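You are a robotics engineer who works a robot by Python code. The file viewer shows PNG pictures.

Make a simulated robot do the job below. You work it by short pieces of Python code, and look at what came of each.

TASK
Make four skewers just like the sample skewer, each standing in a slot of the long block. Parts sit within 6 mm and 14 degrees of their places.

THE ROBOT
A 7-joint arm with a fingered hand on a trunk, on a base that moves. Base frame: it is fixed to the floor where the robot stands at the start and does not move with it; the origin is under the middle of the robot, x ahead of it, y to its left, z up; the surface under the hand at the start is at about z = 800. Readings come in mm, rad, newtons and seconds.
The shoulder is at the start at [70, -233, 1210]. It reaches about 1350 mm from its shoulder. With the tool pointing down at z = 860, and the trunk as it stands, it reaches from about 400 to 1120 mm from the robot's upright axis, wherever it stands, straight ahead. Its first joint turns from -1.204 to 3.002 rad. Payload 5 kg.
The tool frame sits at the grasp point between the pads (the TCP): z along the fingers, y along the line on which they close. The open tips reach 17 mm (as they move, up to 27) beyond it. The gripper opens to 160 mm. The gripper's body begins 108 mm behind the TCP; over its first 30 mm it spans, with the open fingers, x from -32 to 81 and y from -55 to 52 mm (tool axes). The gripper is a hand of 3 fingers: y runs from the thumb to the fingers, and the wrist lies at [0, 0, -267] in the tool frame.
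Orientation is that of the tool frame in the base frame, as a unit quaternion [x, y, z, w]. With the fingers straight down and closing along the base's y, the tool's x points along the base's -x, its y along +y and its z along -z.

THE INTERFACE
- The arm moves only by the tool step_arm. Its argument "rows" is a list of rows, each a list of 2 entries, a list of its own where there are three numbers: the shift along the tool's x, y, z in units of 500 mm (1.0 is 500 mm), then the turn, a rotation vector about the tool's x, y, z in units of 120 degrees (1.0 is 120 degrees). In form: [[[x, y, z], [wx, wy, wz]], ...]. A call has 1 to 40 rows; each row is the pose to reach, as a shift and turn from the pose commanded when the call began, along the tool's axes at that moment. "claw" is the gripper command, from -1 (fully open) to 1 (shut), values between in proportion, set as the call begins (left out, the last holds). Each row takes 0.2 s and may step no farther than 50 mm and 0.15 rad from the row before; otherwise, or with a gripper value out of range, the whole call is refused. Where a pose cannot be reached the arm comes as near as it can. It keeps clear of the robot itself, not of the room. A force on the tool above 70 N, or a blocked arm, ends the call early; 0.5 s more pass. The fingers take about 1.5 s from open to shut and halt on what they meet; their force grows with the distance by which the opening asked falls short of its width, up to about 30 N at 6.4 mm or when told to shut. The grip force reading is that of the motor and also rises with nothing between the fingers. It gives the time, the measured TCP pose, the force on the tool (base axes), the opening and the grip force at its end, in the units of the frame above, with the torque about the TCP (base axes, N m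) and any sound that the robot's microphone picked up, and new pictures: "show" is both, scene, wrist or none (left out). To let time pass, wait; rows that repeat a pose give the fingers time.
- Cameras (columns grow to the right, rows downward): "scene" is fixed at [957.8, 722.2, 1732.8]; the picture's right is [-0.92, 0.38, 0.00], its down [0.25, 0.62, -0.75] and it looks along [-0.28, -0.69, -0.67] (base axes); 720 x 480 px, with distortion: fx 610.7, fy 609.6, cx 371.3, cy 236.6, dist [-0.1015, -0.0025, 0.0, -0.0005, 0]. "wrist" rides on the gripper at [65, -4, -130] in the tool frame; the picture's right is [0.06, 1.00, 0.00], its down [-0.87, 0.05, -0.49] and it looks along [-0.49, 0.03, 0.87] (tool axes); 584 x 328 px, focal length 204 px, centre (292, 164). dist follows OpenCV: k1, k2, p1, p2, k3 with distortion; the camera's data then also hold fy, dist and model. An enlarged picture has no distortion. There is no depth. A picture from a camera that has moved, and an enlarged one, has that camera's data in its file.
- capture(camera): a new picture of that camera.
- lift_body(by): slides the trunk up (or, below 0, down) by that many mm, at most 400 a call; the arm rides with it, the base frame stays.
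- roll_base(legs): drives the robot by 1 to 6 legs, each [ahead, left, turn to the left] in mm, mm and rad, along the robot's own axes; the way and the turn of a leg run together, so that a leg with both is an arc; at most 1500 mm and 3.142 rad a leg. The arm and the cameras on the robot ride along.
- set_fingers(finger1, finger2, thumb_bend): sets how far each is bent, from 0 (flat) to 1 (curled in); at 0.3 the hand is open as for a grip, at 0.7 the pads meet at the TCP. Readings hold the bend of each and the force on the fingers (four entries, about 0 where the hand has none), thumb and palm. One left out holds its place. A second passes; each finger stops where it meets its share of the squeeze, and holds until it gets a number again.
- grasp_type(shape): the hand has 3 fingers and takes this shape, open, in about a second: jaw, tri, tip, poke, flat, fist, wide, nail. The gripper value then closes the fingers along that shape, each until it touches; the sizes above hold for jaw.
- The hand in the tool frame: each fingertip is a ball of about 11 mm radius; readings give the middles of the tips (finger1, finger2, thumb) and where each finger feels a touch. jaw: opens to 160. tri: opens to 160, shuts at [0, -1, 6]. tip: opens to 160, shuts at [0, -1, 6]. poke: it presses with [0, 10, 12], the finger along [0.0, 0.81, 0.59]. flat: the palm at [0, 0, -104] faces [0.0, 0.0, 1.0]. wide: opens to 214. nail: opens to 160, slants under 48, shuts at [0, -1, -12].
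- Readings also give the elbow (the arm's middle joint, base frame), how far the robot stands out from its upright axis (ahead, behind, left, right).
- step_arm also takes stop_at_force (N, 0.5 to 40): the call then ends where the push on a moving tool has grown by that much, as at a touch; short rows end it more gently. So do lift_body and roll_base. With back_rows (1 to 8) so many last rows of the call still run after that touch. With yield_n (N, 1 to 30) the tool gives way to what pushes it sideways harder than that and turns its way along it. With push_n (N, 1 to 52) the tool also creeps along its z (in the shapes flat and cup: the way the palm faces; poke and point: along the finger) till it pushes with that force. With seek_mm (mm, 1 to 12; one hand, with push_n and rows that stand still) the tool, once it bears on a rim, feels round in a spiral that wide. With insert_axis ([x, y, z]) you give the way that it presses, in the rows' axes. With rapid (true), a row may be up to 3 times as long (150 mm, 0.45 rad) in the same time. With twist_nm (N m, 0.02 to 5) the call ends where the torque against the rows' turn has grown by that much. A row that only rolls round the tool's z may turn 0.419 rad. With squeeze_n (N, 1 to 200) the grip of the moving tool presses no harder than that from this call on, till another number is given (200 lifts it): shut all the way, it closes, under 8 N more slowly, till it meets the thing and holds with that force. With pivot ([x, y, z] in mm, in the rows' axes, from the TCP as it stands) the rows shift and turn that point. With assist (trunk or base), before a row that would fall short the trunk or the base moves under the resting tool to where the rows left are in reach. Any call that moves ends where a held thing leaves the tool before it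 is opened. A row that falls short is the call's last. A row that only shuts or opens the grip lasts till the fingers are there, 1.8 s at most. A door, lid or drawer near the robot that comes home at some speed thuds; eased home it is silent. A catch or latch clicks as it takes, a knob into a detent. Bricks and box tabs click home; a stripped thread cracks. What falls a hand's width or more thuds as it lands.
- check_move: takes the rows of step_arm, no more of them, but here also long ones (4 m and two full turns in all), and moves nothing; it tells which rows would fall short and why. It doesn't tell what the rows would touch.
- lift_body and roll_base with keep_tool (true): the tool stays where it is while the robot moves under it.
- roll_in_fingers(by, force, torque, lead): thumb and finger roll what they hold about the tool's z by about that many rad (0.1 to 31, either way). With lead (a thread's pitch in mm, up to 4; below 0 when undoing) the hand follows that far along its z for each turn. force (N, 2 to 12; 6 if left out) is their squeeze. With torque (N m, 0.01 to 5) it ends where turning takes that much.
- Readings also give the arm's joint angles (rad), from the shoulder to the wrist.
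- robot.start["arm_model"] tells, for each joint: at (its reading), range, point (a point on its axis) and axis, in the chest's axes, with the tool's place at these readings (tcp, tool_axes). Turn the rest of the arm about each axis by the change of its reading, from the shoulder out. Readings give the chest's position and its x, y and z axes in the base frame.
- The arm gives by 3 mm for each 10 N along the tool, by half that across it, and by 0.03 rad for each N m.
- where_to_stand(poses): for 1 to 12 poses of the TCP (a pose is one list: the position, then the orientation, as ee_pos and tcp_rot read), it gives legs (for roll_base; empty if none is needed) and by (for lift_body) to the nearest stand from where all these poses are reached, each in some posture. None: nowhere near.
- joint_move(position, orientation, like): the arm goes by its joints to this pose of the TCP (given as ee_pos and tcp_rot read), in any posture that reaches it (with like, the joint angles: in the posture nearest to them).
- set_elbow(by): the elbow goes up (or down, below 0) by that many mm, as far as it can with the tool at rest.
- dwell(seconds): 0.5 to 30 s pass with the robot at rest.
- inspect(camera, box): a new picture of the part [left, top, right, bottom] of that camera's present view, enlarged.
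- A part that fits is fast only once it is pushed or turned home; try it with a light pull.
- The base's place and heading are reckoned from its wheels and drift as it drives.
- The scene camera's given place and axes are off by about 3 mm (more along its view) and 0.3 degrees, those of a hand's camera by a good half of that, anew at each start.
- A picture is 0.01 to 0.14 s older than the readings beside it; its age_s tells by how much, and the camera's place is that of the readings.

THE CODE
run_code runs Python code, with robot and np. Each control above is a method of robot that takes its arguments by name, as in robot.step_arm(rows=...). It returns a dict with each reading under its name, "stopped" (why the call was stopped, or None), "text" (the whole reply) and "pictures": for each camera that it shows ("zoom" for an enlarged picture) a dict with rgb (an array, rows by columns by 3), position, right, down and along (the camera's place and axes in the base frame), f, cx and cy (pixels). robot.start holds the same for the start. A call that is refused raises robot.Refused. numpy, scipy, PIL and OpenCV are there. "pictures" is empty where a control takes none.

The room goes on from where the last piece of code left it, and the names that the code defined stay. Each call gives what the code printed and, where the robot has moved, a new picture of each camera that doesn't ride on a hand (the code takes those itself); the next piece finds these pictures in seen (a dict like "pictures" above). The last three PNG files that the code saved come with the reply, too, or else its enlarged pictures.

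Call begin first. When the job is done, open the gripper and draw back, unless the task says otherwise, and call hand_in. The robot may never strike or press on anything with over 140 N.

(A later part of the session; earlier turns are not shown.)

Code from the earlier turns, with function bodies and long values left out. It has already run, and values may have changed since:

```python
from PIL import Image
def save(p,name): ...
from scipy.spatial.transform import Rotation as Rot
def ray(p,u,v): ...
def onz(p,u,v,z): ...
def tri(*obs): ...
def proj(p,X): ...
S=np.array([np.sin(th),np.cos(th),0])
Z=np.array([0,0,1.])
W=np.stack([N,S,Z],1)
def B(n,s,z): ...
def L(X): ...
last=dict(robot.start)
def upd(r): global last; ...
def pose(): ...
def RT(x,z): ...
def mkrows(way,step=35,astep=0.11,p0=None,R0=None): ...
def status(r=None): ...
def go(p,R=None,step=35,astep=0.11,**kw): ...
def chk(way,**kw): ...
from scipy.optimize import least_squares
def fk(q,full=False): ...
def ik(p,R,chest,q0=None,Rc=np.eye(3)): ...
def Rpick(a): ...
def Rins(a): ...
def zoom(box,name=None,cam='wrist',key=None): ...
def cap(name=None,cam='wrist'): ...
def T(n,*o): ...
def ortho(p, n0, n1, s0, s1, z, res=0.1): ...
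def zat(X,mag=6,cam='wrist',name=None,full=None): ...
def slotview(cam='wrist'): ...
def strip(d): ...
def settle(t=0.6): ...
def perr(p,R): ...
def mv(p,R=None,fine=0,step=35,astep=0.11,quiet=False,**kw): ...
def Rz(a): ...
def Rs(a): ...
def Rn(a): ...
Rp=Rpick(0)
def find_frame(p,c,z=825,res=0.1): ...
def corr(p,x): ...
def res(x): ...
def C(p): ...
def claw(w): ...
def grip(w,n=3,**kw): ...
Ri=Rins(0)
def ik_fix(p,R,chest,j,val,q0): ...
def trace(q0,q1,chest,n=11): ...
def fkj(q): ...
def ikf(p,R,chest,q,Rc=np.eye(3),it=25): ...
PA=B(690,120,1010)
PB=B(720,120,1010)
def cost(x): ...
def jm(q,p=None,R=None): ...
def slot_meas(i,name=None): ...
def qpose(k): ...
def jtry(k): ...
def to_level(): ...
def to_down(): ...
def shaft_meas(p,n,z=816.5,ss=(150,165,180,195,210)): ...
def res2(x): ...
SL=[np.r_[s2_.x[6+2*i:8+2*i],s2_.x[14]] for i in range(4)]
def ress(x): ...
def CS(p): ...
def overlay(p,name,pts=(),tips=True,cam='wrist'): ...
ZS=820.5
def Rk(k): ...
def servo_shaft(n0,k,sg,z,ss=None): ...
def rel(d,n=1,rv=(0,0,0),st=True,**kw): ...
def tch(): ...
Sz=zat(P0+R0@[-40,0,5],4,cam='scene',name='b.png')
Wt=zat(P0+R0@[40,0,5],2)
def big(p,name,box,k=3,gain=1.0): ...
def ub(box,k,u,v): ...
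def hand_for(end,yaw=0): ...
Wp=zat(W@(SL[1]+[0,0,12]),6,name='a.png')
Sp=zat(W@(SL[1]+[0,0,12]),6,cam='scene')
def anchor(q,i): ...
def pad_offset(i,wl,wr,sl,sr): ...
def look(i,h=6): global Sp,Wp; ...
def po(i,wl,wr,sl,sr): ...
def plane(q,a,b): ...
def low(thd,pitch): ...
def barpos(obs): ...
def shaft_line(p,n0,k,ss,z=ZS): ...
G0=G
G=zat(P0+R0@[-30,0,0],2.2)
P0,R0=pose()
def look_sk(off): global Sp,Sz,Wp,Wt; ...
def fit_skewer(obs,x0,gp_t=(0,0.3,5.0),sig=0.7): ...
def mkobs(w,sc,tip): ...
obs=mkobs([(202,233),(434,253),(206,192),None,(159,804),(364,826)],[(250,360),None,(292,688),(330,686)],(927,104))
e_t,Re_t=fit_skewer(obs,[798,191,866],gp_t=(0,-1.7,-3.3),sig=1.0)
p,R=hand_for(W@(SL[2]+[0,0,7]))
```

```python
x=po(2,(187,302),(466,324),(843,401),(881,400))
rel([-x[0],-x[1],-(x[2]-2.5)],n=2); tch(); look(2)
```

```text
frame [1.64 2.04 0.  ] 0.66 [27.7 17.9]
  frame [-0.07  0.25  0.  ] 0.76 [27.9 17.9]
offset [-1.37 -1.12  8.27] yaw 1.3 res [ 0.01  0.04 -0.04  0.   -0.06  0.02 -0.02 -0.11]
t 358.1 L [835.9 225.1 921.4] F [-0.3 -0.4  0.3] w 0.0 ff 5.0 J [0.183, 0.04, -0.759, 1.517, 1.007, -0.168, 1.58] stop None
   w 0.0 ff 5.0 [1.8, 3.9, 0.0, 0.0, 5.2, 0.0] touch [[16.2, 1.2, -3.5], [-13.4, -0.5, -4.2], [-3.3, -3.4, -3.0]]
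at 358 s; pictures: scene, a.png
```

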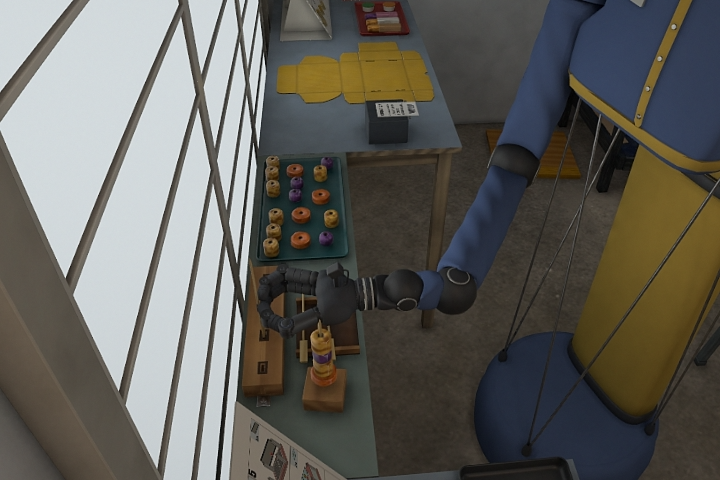

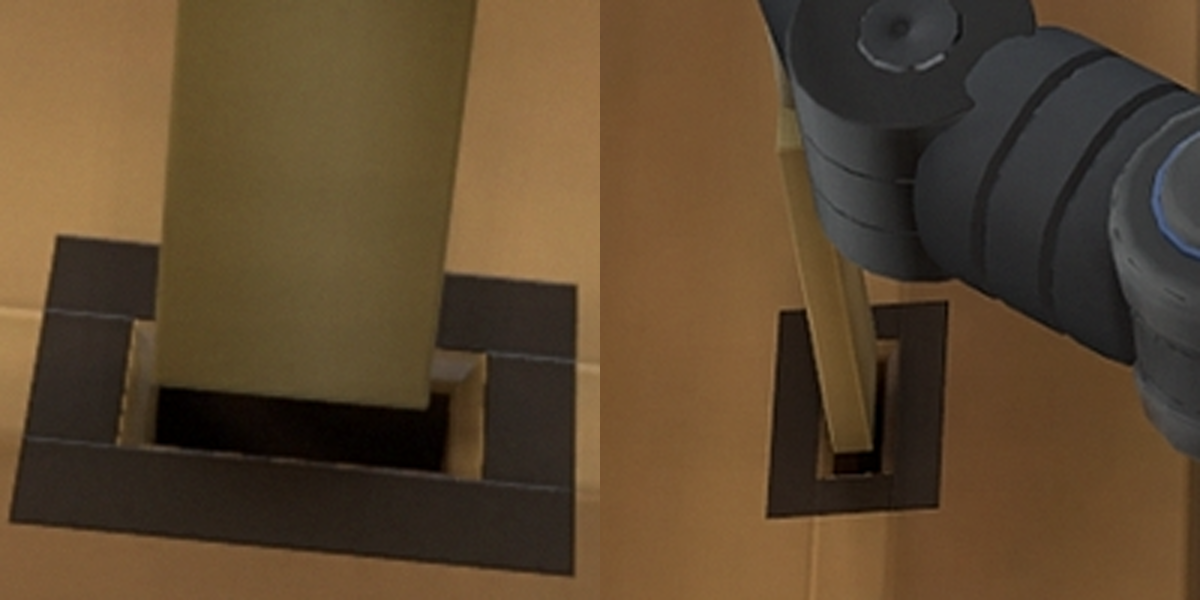

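```python
x=po(2,(155,387),(428,409),(834,453),(872,451))
def insert(steps=(8,14,12)):
    z0=pose()[0][2]
    for d_ in steps:
        r=rel([0,0,-d_],n=int(d_/2),stop_at_force=2); tch()
        if r['stopped'] or not last.get('touch'): break
    print('went down',round(z0-pose()[0][2],1))
insert(); look(2)
```

```text
frame [0.25 1.27 0.  ] 0.66 [27.6 17.9]
  frame [-0.07  0.26  0.  ] 0.74 [27.9 17.9]
offset [0.15 0.69 2.17] yaw 1.2 res [-0.08  0.01  0.07  0.01 -0.04  0.02 -0.01 -0.05]
t 359.9 L [835.5 223.2 913.4] F [0.6 0.3 0.9] w 0.0 ff 5.4 J [0.182, 0.037, -0.756, 1.499, 1.004, -0.157, 1.592] stop None
   w 0.0 ff 5.4 [1.6, 4.0, 0.0, 0.1, 5.3, 0.0] touch [[16.9, 1.4, -3.4], [-12.9, 0.2, -3.8], [-2.6, -2.7, -2.9]]
t 362.3 L [835.9 223.8 899.7] F [ 0.2  0.6 -0.7] w 0.0 ff 5.2 J [0.178, 0.033, -0.75, 1.471, 0.998, -0.136, 1.611] stop None
   w 0.0 ff 5.2 [1.6, 4.1, 0.0, 0.0, 5.1, 0.0] touch [[16.3, 1.1, -3.7], [-12.9, 0.6, -4.1], [-2.5, -2.9, -2.2]]
STOP stopped in row 6: the force on the tool changed by as much as was asked; the commanded pos
t 364.1 L [836.6 223.6 891.1] F [-1.  -0.1  2. ] w 0.0 ff 5.2 J [0.178, 0.03, -0.747, 1.454, 0.993, -0.126, 1.623] stop stopped in row 6: the force on the tool changed by as much as was asked; the commanded pose now lies on the row's line, as far along as the tool got
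   w 0.0 ff 5.2 [1.9, 4.2, 0.0, 0.0, 5.6, 0.0] touch [[18.1, 1.0, -3.1], [-13.1, 0.3, -3.9], [-1.3, -3.4, -3.0]]
went down 30.3
at 364 s; pictures: scene, a.png
```

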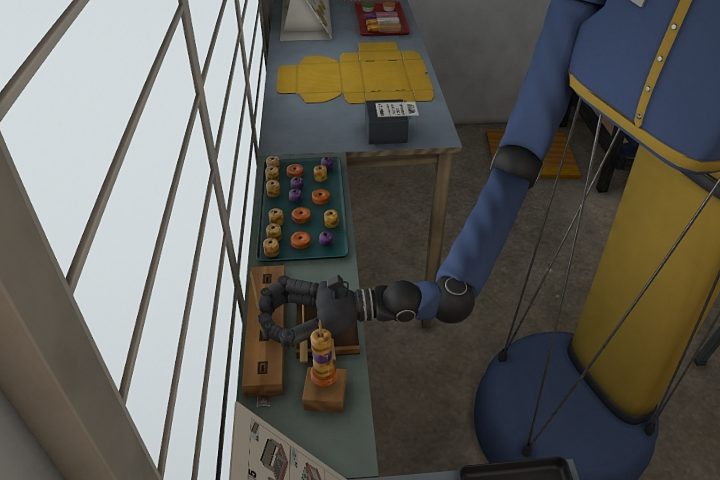

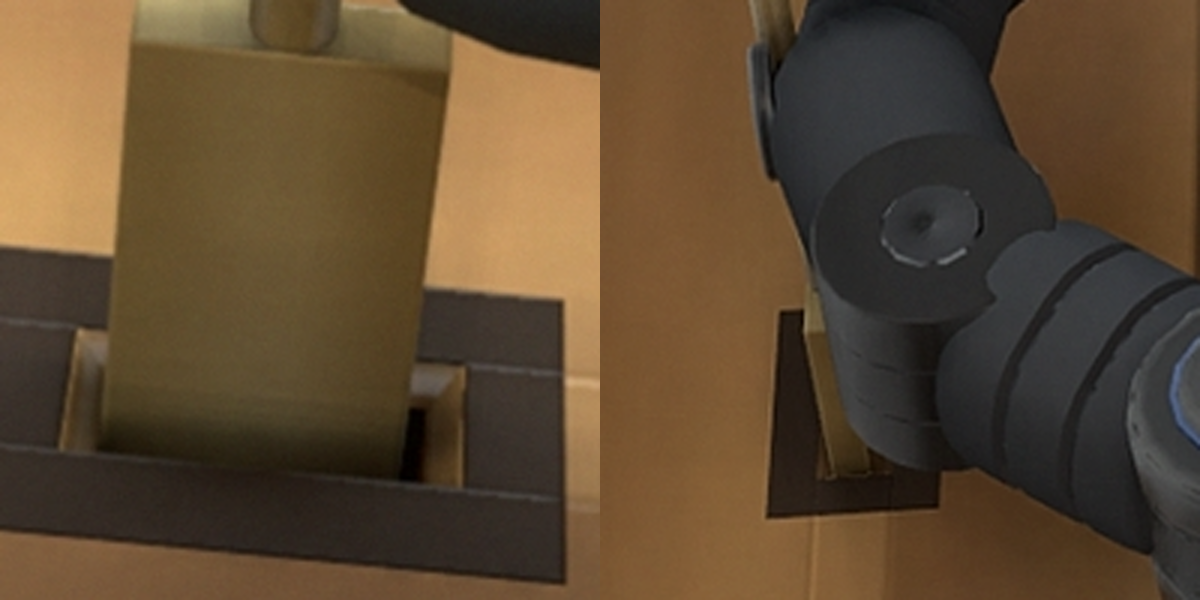

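```python
rel([0,0,0.8])
P0,R0=pose(); gt=np.array([0,-1.2,-4.0]); gp=P0+R0@gt
grip(16,5)
R48=Rz(48)@Ri
mv(gp-R48@gt,R48,astep=0.05,stop_at_force=3,fine=1); tch()
P0,R0=pose()
G=zat(P0,2.5); overlay(G,'b.png',[P0+R0@[x_,-1.2,-4] for x_ in (-30,0,30,50)])
Sg=zat(P0+Z*30,6,cam='scene'); overlay(Sg,'c.png',[P0+R0@[x_,-1.2,-4] for x_ in (-30,0,30,60,90,115)],cam='scene')
```

```text
t 364.9 L [836.1 222.5 893.3] F [-0.3 -0.3 -0.3] w 0.0 ff 4.4 J [0.176, 0.03, -0.747, 1.457, 0.993, -0.127, 1.621] stop None
w 14.2 ff 0.1 [[14.7, 19.0, -11.7], [-14.2, 19.1, -11.2], [-0.1, -19.7, -12.6]] [0.0, 0.0, 0.1, 0.1, 0.0, 0.0] None
t 372.5 L [837.1 225.4 891.3] F [-1.1  0.1 -0.3] w 14.2 ff 0.0 J [0.262, 0.49, -0.822, 1.588, 0.239, 0.028, 2.114] stop None
   w 14.2 ff 0.0 [0.0, 0.1, 0.0, 0.0, 0.0, 0.0] touch None
at 372 s; pictures: scene, b.png, c.png
```

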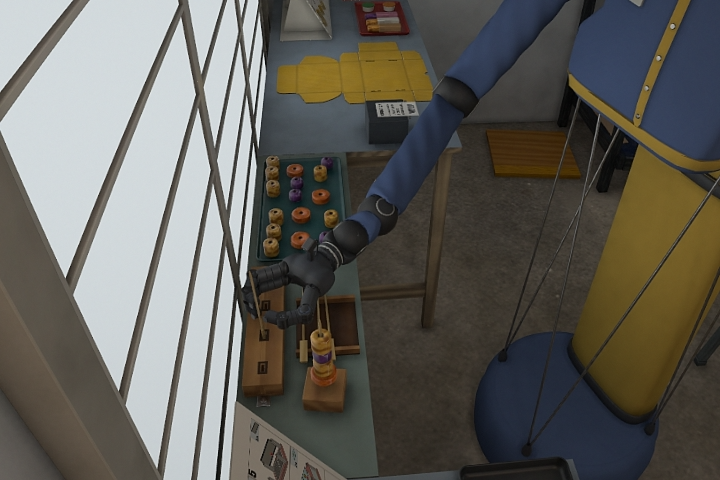

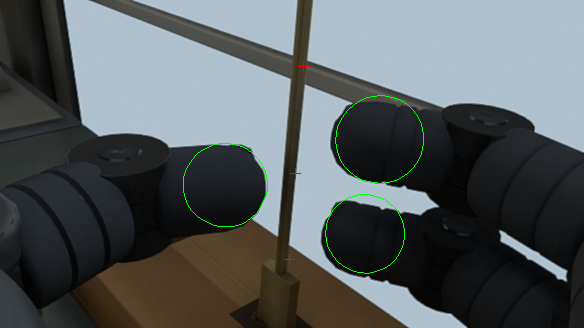

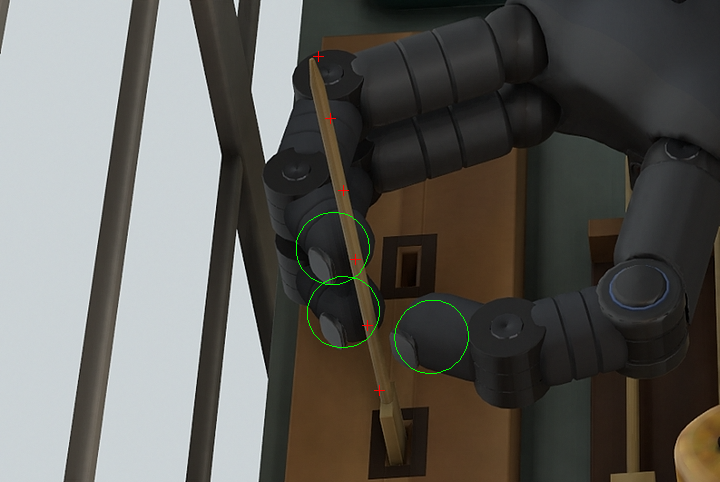

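```python
rel(L(R0@[0,-1.5,0]))
grip(0,6,squeeze_n=5); tch()
rel([0,0,10],n=4,stop_at_force=3); tch(); settle(3); tch()
look(2)
```

```text
t 373.6 L [834.2 225.  893.1] F [ 1.1 -0.4 -0.6] w 14.2 ff 0.0 J [0.26, 0.489, -0.822, 1.59, 0.241, 0.026, 2.112] stop None
w 0.1 ff 4.8 [[14.9, 8.4, -11.6], [-15.2, 7.6, -12.5], [-0.4, -9.9, -12.5]] [2.1, 1.9, 0.0, 0.0, 3.8, 0.1] None
   w 0.1 ff 4.8 [2.1, 1.9, 0.0, 0.0, 3.8, 0.1] touch [[15.6, 0.8, -3.2], [-13.9, 1.3, -3.1], [-0.1, -1.8, -3.0]]
t 377.1 L [835.5 225.  901.3] F [-0.6  0.   0.1] w 0.1 ff 5.0 J [0.262, 0.496, -0.817, 1.611, 0.234, 0.007, 2.112] stop None
   w 0.1 ff 5.0 [2.4, 2.2, 0.1, 0.0, 4.0, 0.0] touch [[18.5, 1.1, -2.6], [-12.7, 1.6, -4.1], [-0.2, -2.0, -2.3]]
   w 0.1 ff 4.4 [2.2, 2.6, 0.0, 0.1, 4.6, 0.1] touch [[18.7, 1.1, -3.2], [-11.9, 0.3, -2.7], [1.4, -2.1, -3.8]]
at 380 s; pictures: scene, a.png
```

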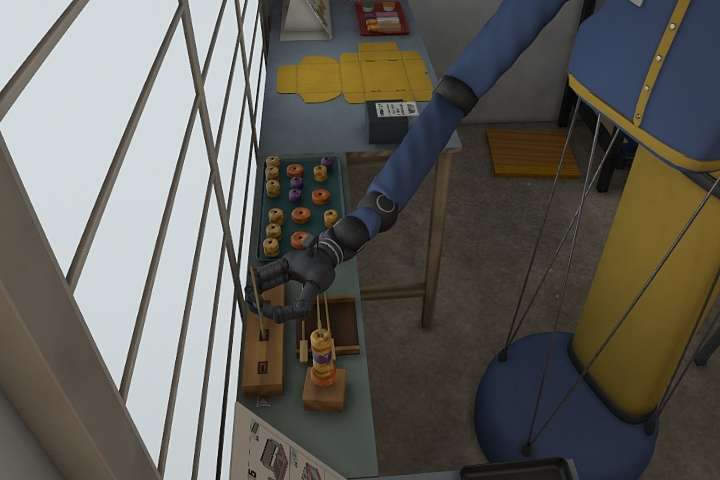

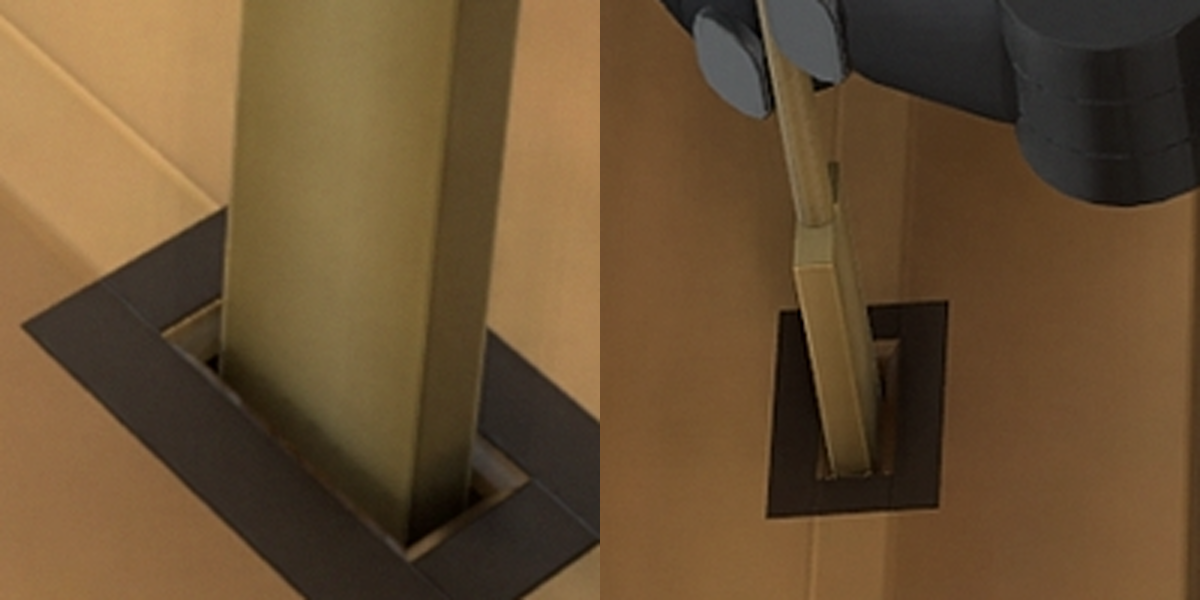

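```python
rel([0,0,27],n=9,stop_at_force=3); tch()
P0,R0=pose()
if last.get('touch'):
    mv(P0+W@(SL[3]-SL[2]),R0,step=10,stop_at_force=3); tch()
look(3); zat(B(780,300,900),3,cam='scene',name='b.png');
```

```text
t 382.9 L [834.8 227.3 929.5] F [-0.8 -1.   0.7] w 0.1 ff 5.3 J [0.264, 0.506, -0.801, 1.663, 0.218, -0.038, 2.112] stop None
   w 0.1 ff 5.3 [2.3, 2.8, 0.0, 0.0, 5.3, 0.0] touch [[15.3, 1.4, -3.3], [-15.1, 0.1, -3.1], [-1.3, -2.1, -4.0]]
t 387.1 L [835.  301.2 929.2] F [ 0.  -0.1 -0.8] w 0.1 ff 5.4 J [0.319, 0.403, -0.848, 1.593, 0.241, -0.07, 2.068] stop None
   w 0.1 ff 5.4 [2.2, 3.1, 0.0, 0.0, 5.7, 0.0] touch [[16.4, 1.3, -3.4], [-15.0, 0.7, -3.7], [-1.5, -1.9, -3.7]]
at 387 s; pictures: scene, a.png, b.png
```

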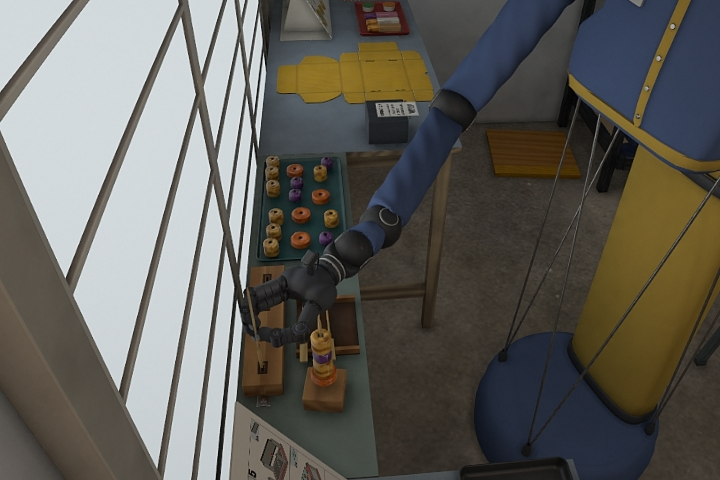

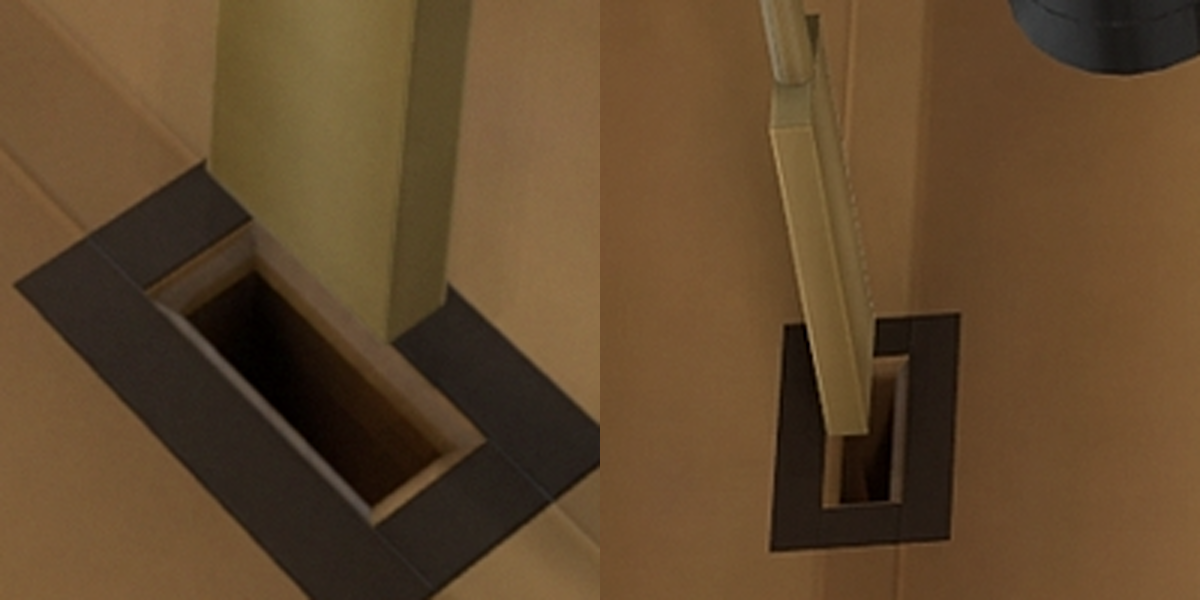

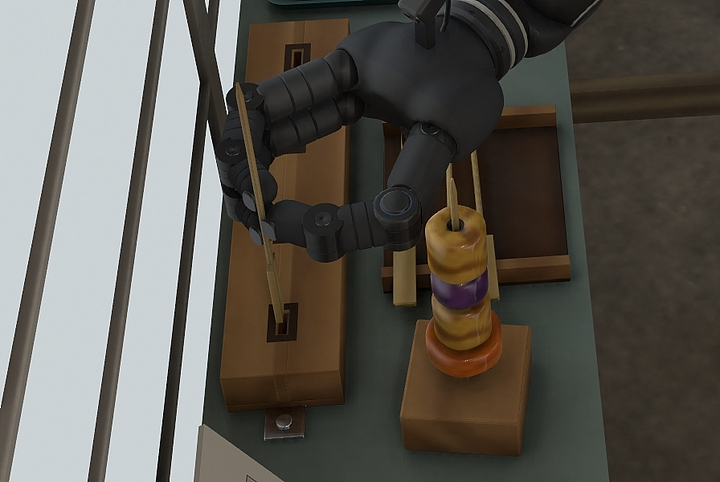

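```python
x=po(3,(208,168),(389,343),(828,435),(868,433))
rel([-x[0],-x[1],-(x[2]-2.5)],n=2); tch(); look(3)
```

```text
frame [0.29 2.59 0.  ] 0.61 [27.8 17.8]
  frame [0.06 0.46 0.  ] 0.69 [27.9 17.9]
offset [0.53 0.15 9.29] yaw 0.4 res [-0.01  0.1  -0.05 -0.07 -0.07 -0.   -0.05 -0.06]
t 388.6 L [834.3 299.7 923.5] F [-0.8  0.5  0.3] w 0.1 ff 4.7 J [0.316, 0.4, -0.848, 1.581, 0.243, -0.058, 2.066] stop None
   w 0.1 ff 4.7 [2.2, 3.0, 0.1, 0.1, 5.7, 0.1] touch [[16.0, 0.4, -2.3], [-15.5, -0.5, -2.9], [-0.7, -1.7, -4.1]]
at 389 s; pictures: scene, a.png
```

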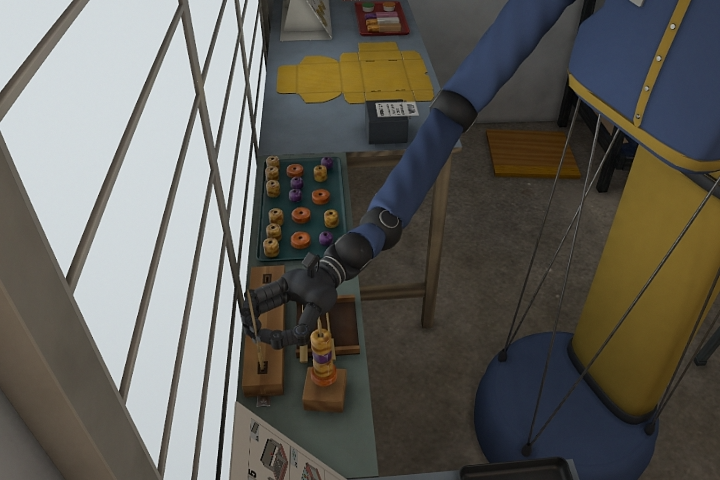

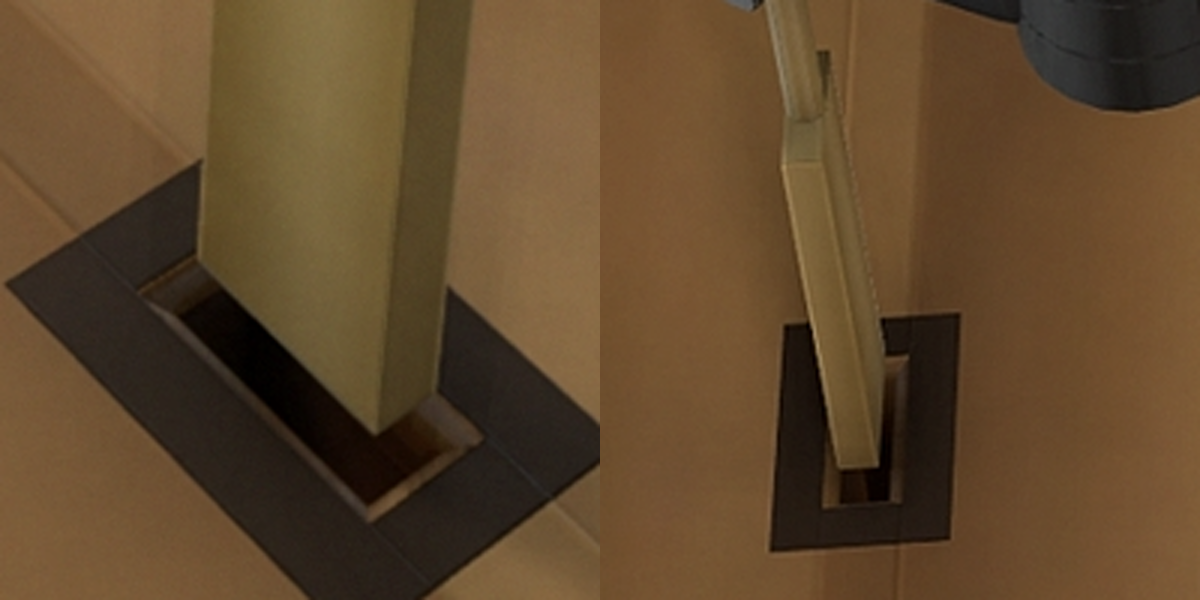

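```python
x=po(3,(197,259),(377,436),(839,468),(879,467))
insert((9,13,13)); look(3)
```

```text
frame [0.1  2.82 0.  ] 0.58 [27.6 17.7]
  frame [0.06 0.46 0.  ] 0.69 [27.9 17.9]
offset [ 0.07 -0.31  3.02] yaw -0.2 res [ 0.    0.05 -0.03 -0.04 -0.04  0.03 -0.02 -0.06]
t 390.3 L [834.2 300.6 914.4] F [ 0.3 -0.6  0.5] w 0.1 ff 4.9 J [0.312, 0.393, -0.848, 1.562, 0.244, -0.042, 2.065] stop None
   w 0.1 ff 4.9 [2.1, 3.1, 0.1, 0.0, 5.9, 0.1] touch [[16.0, 0.8, -3.4], [-14.5, 0.0, -2.6], [-0.8, -2.1, -4.0]]
t 392.4 L [833.1 300.8 900. ] F [0.7 1.4 0. ] w 0.1 ff 5.4 J [0.307, 0.384, -0.848, 1.536, 0.246, -0.017, 2.059] stop None
   w 0.1 ff 5.4 [1.8, 4.0, 0.0, 0.1, 6.1, 0.0] touch [[18.2, 0.9, -3.6], [-13.1, 0.4, -3.4], [-0.2, -1.9, -4.0]]
STOP stopped in row 6: the force on the tool changed by as much as was asked; the commanded pos
t 394.0 L [834.1 301.  892. ] F [0.4 0.7 0.1] w 0.1 ff 5.0 J [0.305, 0.379, -0.845, 1.522, 0.244, -0.003, 2.059] stop stopped in row 6: the force on the tool changed by as much as was asked; the commanded pose now lies on the row's line, as far along as the tool got
   w 0.1 ff 5.0 [1.6, 3.7, 0.1, 0.0, 6.7, 0.0] touch [[19.7, 0.9, -2.9], [-12.5, 0.1, -3.6], [-0.5, -1.7, -4.1]]
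went down 31.5
at 394 s; pictures: scene, a.png
```

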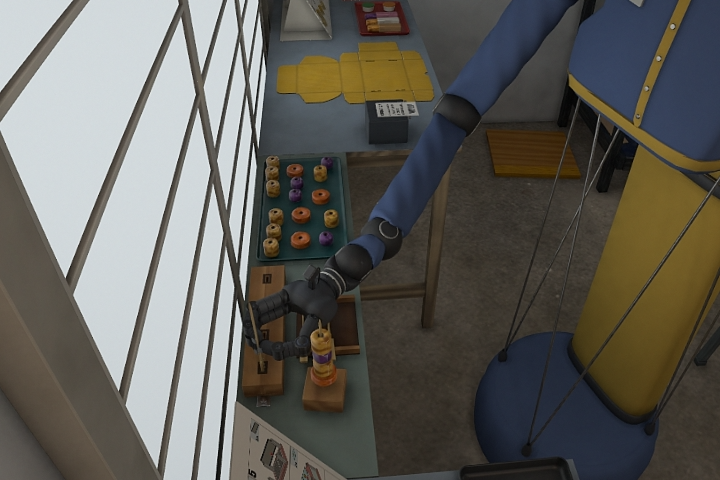

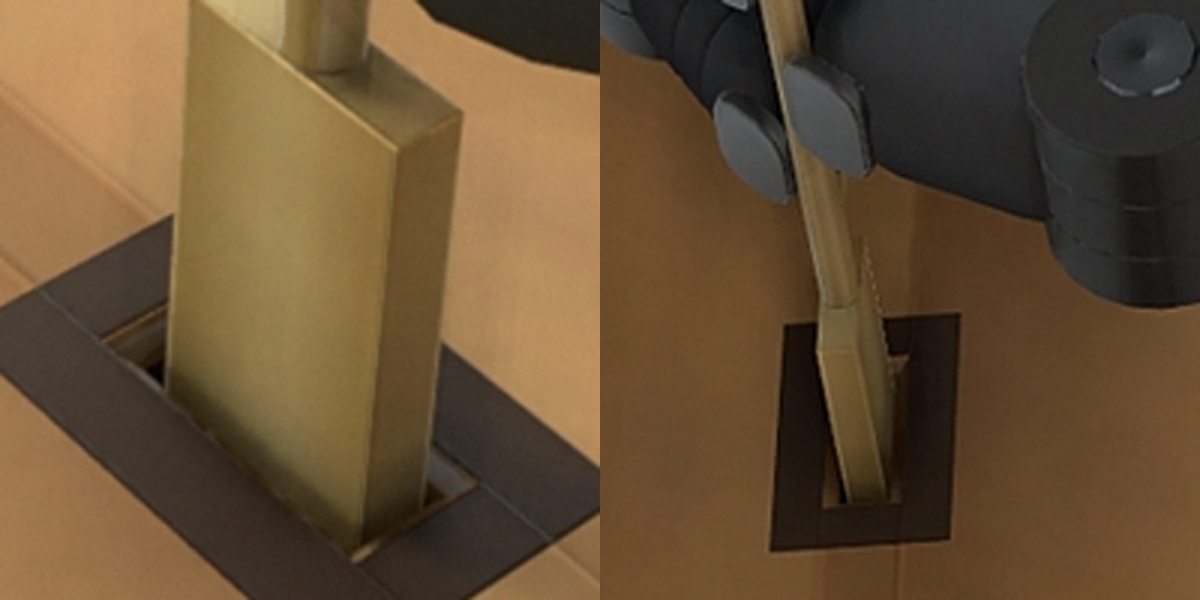

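```python
grip(13,5); tch()
P0,R0=pose()
mv(P0-R0[:,2]*30,R0,step=6,stop_at_force=3)
mv(P0-R0[:,2]*40-S*50+Z*50,R0,step=15)
mv(B(750,160,990),Rz(25)@Ri,step=20,astep=0.08)
mv(PB,Ri)
to_down()
r=upd(robot.grasp_type(shape='jaw')); grip(50,6)
mv(B(720,200,890),Rp)
K0=zat(B(720,185,820),1.7,name='a.png')
ss=np.arange(135,226,10)
n2,k2=shaft_line(K0,712,-0.07,ss); n1,k1=shaft_line(K0,730,0,ss); n0_,k0_=shaft_line(K0,760,0,ss)
Image.fromarray(ortho(C(K0),640,810,100,300,820.5,0.25)).save('b.png')
```

```text
w 11.0 ff 0.1 [[14.7, 17.7, -11.7], [-15.3, 17.9, -11.6], [0.3, -19.0, -13.4]] [0.0, 0.0, 0.0, 0.0, 0.1, 0.0] None
   w 11.0 ff 0.1 [0.0, 0.0, 0.0, 0.0, 0.1, 0.0] touch None
t 398.2 L [815.5 279.4 892.5] F [ 1.5 -0.4 -0.6] w 11.3 ff 0.2 J [0.262, 0.41, -0.836, 1.576, 0.253, -0.005, 2.051] stop None
t 400.4 L [806.1 221.2 943.8] F [ 0.  -0.1 -0.1] w 11.3 ff 0.1 J [0.225, 0.529, -0.799, 1.742, 0.236, -0.077, 2.093] stop None
t 402.5 L [748.5 160.7 988.4] F [-0.5  0.8  1.1] w 11.3 ff 0.2 J [0.037, 0.405, -0.766, 1.962, 0.66, -0.297, 1.735] stop None
t 404.3 L [ 721.1  119.9 1011.8] F [ 0.3  0.3 -0.3] w 11.4 ff 0.0 J [-0.037, 0.117, -0.74, 1.962, 1.084, -0.185, 1.353] stop None
t 409.8 L [ 676.6  144.8 1038.2] F [-0.  -0.2  0.8] w 11.4 ff 0.0 J [0.133, 0.757, -0.962, 2.075, 0.529, -0.058, 0.997] stop None
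t 411.4 L [ 663.9  149.5 1046. ] F [-0.1 -0.6 -0.4] w 11.4 ff 0.0 J [0.365, 0.955, -1.082, 2.101, 0.229, -0.014, 0.838] stop None
t 413.6 L [ 655.6  151.3 1051.8] F [0.6 0.9 0.7] w 11.4 ff 0.1 J [0.712, 1.054, -1.307, 2.105, -0.038, 0.021, 0.7] stop None
t 416.8 L [ 662.   142.5 1037.1] F [-0.4 -0.8 -0.2] w 11.4 ff 0.2 J [1.272, 0.956, -1.597, 2.046, -0.663, 0.038, 0.403] stop None
t 419.7 L [ 690.4  120.1 1009.8] F [-0.9 -1.   0.5] w 11.4 ff 0.1 J [1.742, 0.485, -2.032, 1.911, -1.162, 0.014, 0.131] stop None
w 50.2 ff 0.1 [[15.6, 35.9, 6.5], [-15.3, 35.1, 5.4], [0.8, -36.2, 4.4]] [0.0, 0.0, 0.0, 0.1, 0.0, 0.1] None
t 426.4 L [717.8 199.2 890.4] F [0.1 0.1 0. ] w 50.2 ff 0.2 J [1.571, 0.312, -2.072, 1.628, -1.073, -0.03, 0.038] stop None
line n190=710.83 k=-0.0394 npts=10 res=0.06
line n190=728.71 k=0.0032 npts=10 res=0.03
line n190=758.19 k=0.0010 npts=9 res=0.27
at 426 s; pictures: scene, a.png, b.png
```

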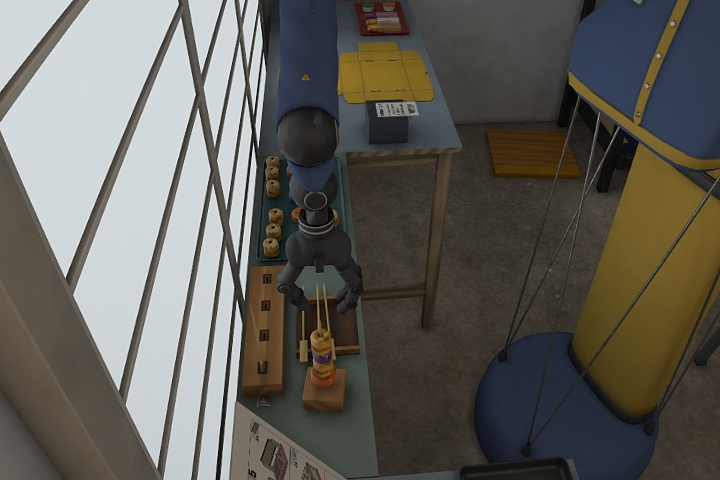

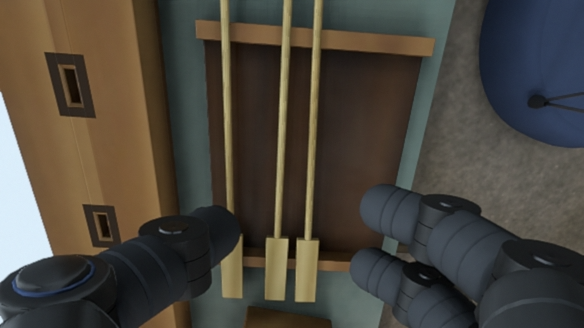

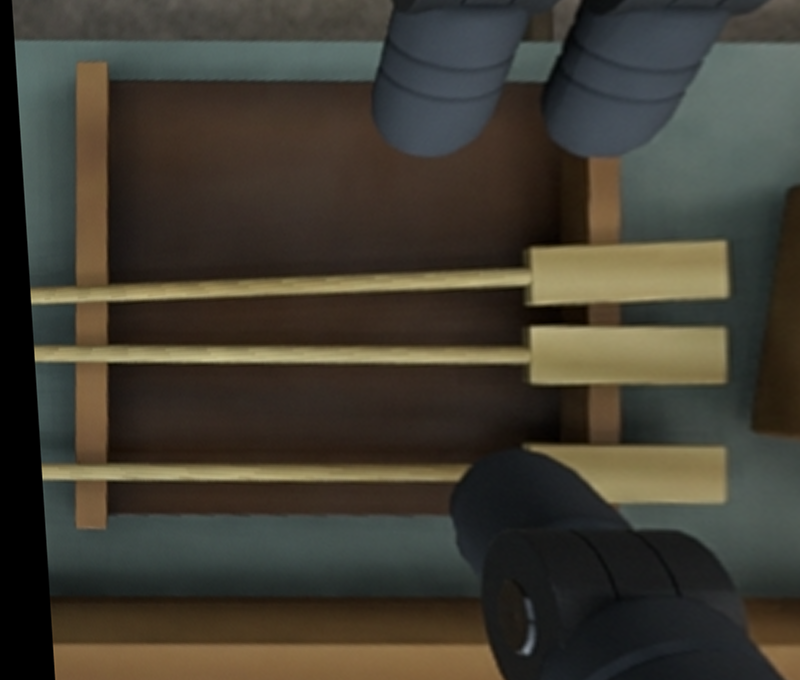

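```python
grip(40,4); ty=last['fingertips'][2][1]; tz=last['fingertips'][2][2]
def thumb_at(n,s_,z): return B(n+ty,s_,z+tz)
mv(thumb_at(719,216,842),Rp,fine=1)
G=zat(B(715,205,820),2.2); overlay(G,'b.png'); n2,k2=shaft_line(G,n2,k2,np.arange(150,205,5)); n1,k1=shaft_line(G,n1,k1,np.arange(150,205,5))
mid=(n2+k2*26+n1+k1*26)/2; print(mid)
mv(thumb_at(mid-1,216,832),Rp,step=3,stop_at_force=2); tch()
if not last['stopped']:
    rows=mkrows([(thumb_at(mid-6,216,828.5),Rp),(thumb_at(mid-13,216,825),Rp),(thumb_at(mid-21,216,823.5),Rp)],step=2)
    upd(robot.step_arm(rows=rows,stop_at_force=2.5)); status(); tch()
G=zat(B(705,200,820),1.8,name='a.png')
```

```text
w 39.9 ff 0.1 [[14.7, 30.0, 6.2], [-15.1, 29.4, 5.5], [0.5, -32.1, 3.9]] [0.1, 0.0, 0.1, 0.0, 0.1, 0.0] None
t 429.9 L [687.2 215.2 845.1] F [-0.2  0.6  0.4] w 39.8 ff 0.1 J [1.504, 0.271, -2.077, 1.614, -1.051, -0.094, 0.075] stop None
line n190=710.33 k=-0.0417 npts=10 res=0.05
line n190=728.49 k=0.0066 npts=8 res=0.05
718.9531553030301
t 431.7 L [686.2 216.1 837.4] F [0.7 1.2 0.1] w 39.8 ff 0.1 J [1.492, 0.272, -2.079, 1.6, -1.038, -0.091, 0.056] stop None
   w 39.8 ff 0.1 [0.0, 0.1, 0.1, 0.0, 0.1, 0.0] touch None
t 434.7 L [666.7 216.7 826.7] F [ 1.1 -0.2  0.5] w 39.8 ff 0.1 J [1.489, 0.258, -2.094, 1.63, -1.035, -0.115, 0.096] stop None
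   w 39.8 ff 0.1 [0.1, 0.1, 0.0, 0.1, 0.0, 0.1] touch None
at 435 s; pictures: scene, b.png, a.png
```

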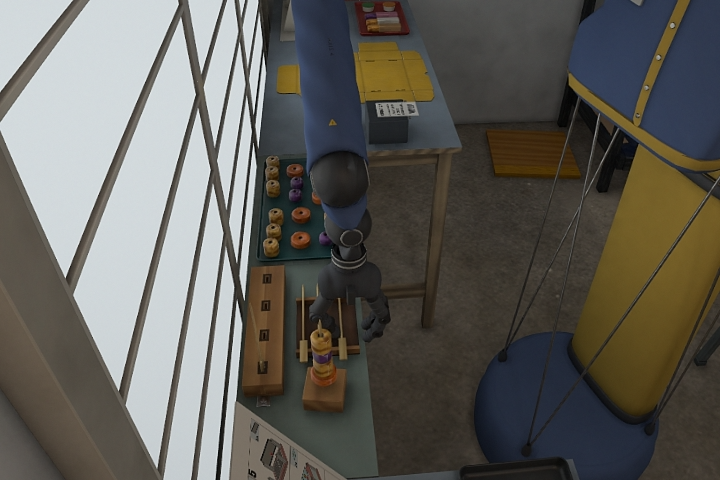

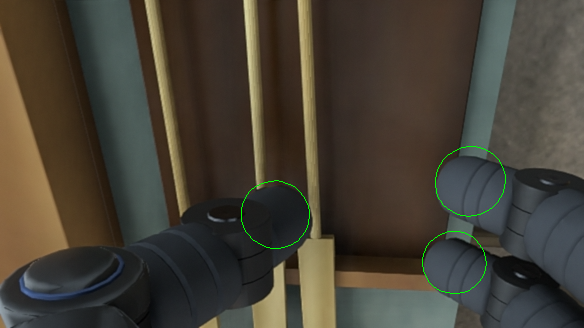

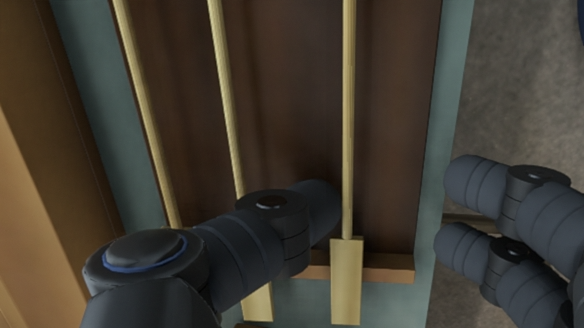

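```python
rel([-12,0,0],n=6,stop_at_force=2.5)
rel([3,0,0]); p,R=pose(); mv(p+Z*25,Rp,step=8)
mv(B(690,195,890),Rp)
r=upd(robot.grasp_type(shape='nail')); grip(14,8,squeeze_n=5)
mv(B(673,198,850),Rp)
G=zat(B(690,195,820),1.7,name='a.png')
n2,k2=shaft_line(G,674,-0.04,np.arange(135,226,5)); n1,k1=shaft_line(G,n1,k1,np.arange(135,190,5))
```

```text
t 436.7 L [653.5 216.5 827.7] F [ 0.3 -0.2  0.4] w 39.8 ff 0.0 J [1.485, 0.258, -2.091, 1.656, -1.04, -0.131, 0.117] stop None
t 437.7 L [657.5 216.7 827.3] F [ 0.3  0.1 -0.9] w 39.8 ff 0.1 J [1.485, 0.258, -2.091, 1.649, -1.038, -0.127, 0.11] stop None
t 439.4 L [657.5 216.2 851.3] F [ 0.6 -0.   0.7] w 39.8 ff 0.0 J [1.513, 0.271, -2.073, 1.679, -1.065, -0.115, 0.127] stop None
t 440.9 L [690.3 194.7 889.2] F [ 0.6 -0.1 -0.6] w 39.8 ff 0.0 J [1.555, 0.319, -2.065, 1.684, -1.079, -0.072, 0.091] stop None
w 13.4 ff 0.1 [[14.7, 17.3, -11.1], [-14.9, 18.5, -12.8], [0.3, -19.3, -13.5]] [0.0, 0.1, 0.1, 0.0, 0.0, 0.1] None
t 447.6 L [672.3 197.9 851.1] F [0.8 0.  0.5] w 13.3 ff 0.1 J [1.503, 0.298, -2.08, 1.669, -1.054, -0.124, 0.089] stop None
line n190=673.36 k=0.0141 npts=19 res=0.05
line n190=729.29 k=0.0043 npts=11 res=0.09
at 448 s; pictures: scene, a.png
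```

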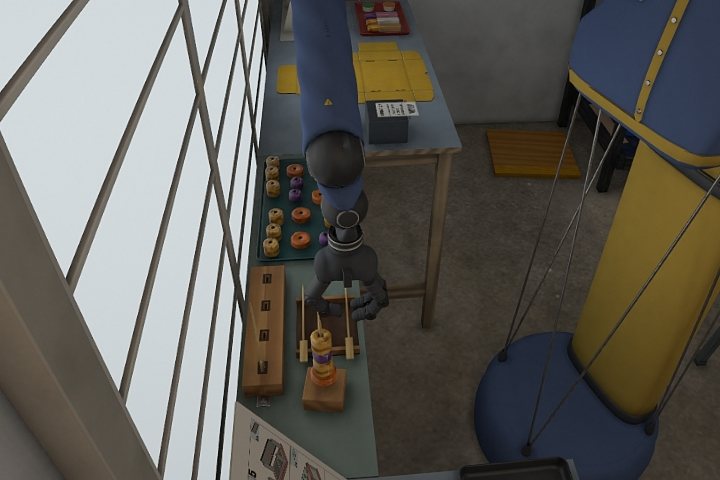

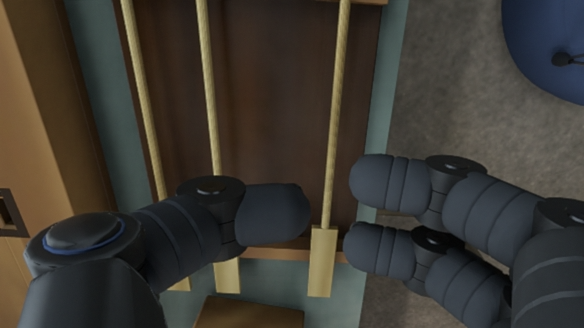

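```python
def nail_pick(n0,k,sg=198,zt=816.0):
    mv(B(n0+k*(sg-190)-0.9,sg,826),Rk(k),step=6,stop_at_force=3)
    G=zat(B(n0,sg,ZS),1.8); n0,k=shaft_line(G,n0,k,np.arange(135,231,5))
    mv(B(n0+k*(sg-190)-0.9,sg,zt),Rk(k),step=3,stop_at_force=3); tch()
    dz=zt-pose()[0][2]
    if abs(dz)>0.7 and not last['stopped']: rel([0,0,dz*0.8],stop_at_force=3)
    grip(0,6,squeeze_n=5); tch()
nail_pick(n2,k2)
rel([0,0,10],n=3); tch(); settle(2); tch()
P0,R0=pose()
G=zat(P0+R0@[-30,0,0],2.2,name='a.png'); zat(P0,5,cam='scene',name='b.png');
```

```text
t 449.6 L [673.8 198.2 826.3] F [ 0.7  0.8 -0.1] w 13.3 ff 0.0 J [1.47, 0.293, -2.086, 1.634, -1.037, -0.136, 0.08] stop None
line n190=670.43 k=0.0139 npts=19 res=0.19
t 451.5 L [667.9 197.1 816.4] F [ 0.  -0.1 -0.7] w 13.3 ff 0.1 J [1.468, 0.29, -2.103, 1.634, -1.012, -0.134, 0.084] stop None
   w 13.3 ff 0.1 [0.0, 0.1, 0.1, 0.0, 0.1, 0.0] touch None
w 0.1 ff 4.4 [[15.2, 8.5, -12.3], [-15.3, 7.9, -12.3], [0.5, -10.4, -13.0]] [2.8, 1.8, 0.0, 0.1, 4.6, 0.0] None
   w 0.1 ff 4.4 [2.8, 1.8, 0.0, 0.1, 4.6, 0.0] touch [[13.3, 1.0, -3.6], [-18.4, 1.1, -3.5], [1.4, -1.9, -3.9]]
t 454.8 L [667.8 198.2 826.7] F [ 1.1 -0.6 -1.1] w 0.1 ff 4.9 J [1.477, 0.291, -2.096, 1.646, -1.023, -0.129, 0.091] stop None
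   w 0.1 ff 4.9 [2.8, 1.8, 0.0, 0.0, 4.6, 0.1] touch [[14.2, 1.1, -3.2], [-18.7, 0.9, -2.6], [0.5, -2.1, -4.2]]
   w 0.1 ff 4.9 [2.7, 1.7, 0.0, 0.1, 4.6, 0.0] touch [[14.5, 1.0, -3.7], [-17.4, 0.6, -2.5], [0.5, -2.5, -4.0]]
at 457 s; pictures: scene, a.png, b.png
```

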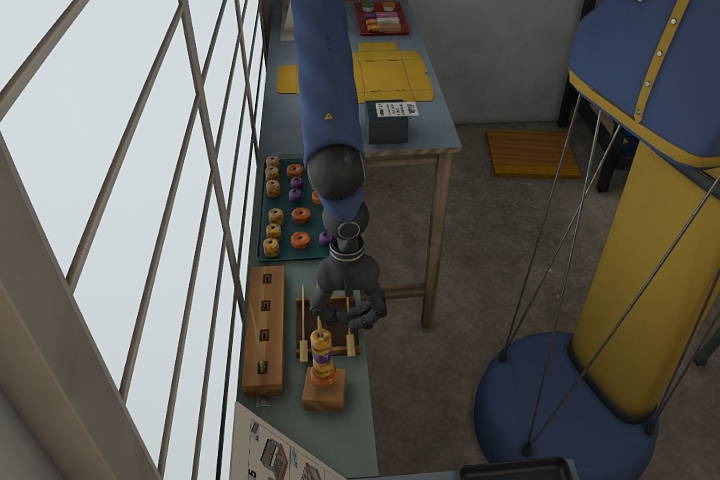

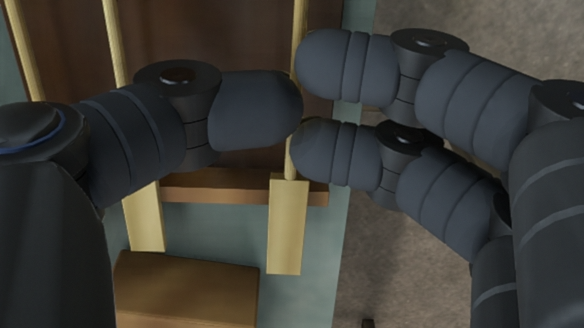

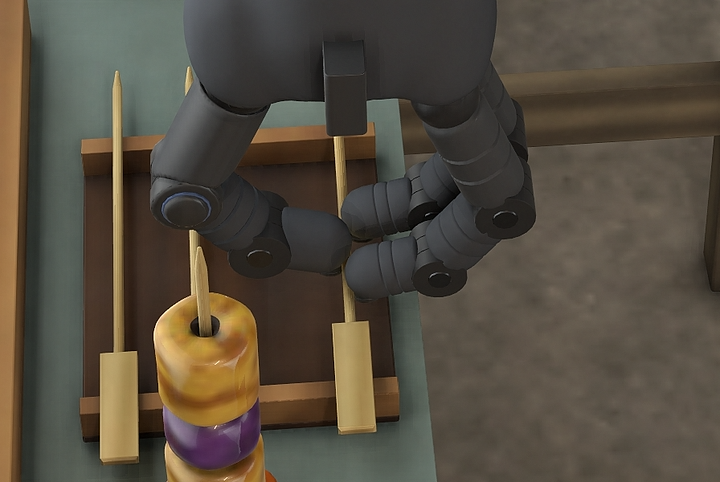

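```python
def carry(smid):
    mv(B(680,170,900),Rp,step=15,quiet=True); mv(PA,Rp,step=20,quiet=True); tch()
    to_level(); tch()
    mv(B(795,smid,955),Ri,step=20); tch()
    look_sk(-58)
carry(185)
```

```text
w 0.1 ff 4.5 [2.5, 2.0, 0.1, 0.0, 5.6, 0.0] touch [[16.0, 0.8, -3.8], [-11.1, 1.5, -2.2], [3.2, -2.2, -3.3]]
t 464.2 L [ 662.1  141.6 1038.3] F [-0.3 -1.   1.2] w 0.1 ff 5.0 J [1.265, 0.949, -1.627, 2.03, -0.632, 0.033, 0.382] stop None
t 467.5 L [ 655.8  151.3 1050.4] F [ 1.  -0.3  0.5] w 0.1 ff 4.8 J [0.689, 1.04, -1.311, 2.082, -0.023, 0.03, 0.677] stop None
t 469.4 L [ 662.5  148.5 1046.8] F [-0.2 -0.3 -0.5] w 0.1 ff 5.0 J [0.365, 0.948, -1.107, 2.07, 0.243, 0.014, 0.826] stop None
t 476.8 L [ 719.7  120.4 1011.1] F [ 0.3 -0.3  0.3] w 0.1 ff 5.2 J [-0.026, 0.148, -0.775, 1.925, 1.108, -0.178, 1.405] stop None
   w 0.1 ff 5.2 [1.8, 1.9, 0.0, 0.1, 3.7, 0.0] touch [[16.2, 1.2, -4.3], [-11.8, 0.2, -2.9], [2.1, -1.7, -2.7]]
t 478.9 L [795.6 184.7 956.1] F [-0.1  0.5 -0.1] w 0.1 ff 5.3 J [0.099, 0.054, -0.74, 1.641, 1.049, -0.147, 1.536] stop None
   w 0.1 ff 5.3 [1.7, 1.8, 0.0, 0.0, 3.6, 0.0] touch [[15.6, 1.2, -3.5], [-12.5, 1.8, -2.9], [1.7, -2.5, -2.7]]
at 479 s; pictures: scene, a.png, b.png, c.png
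```

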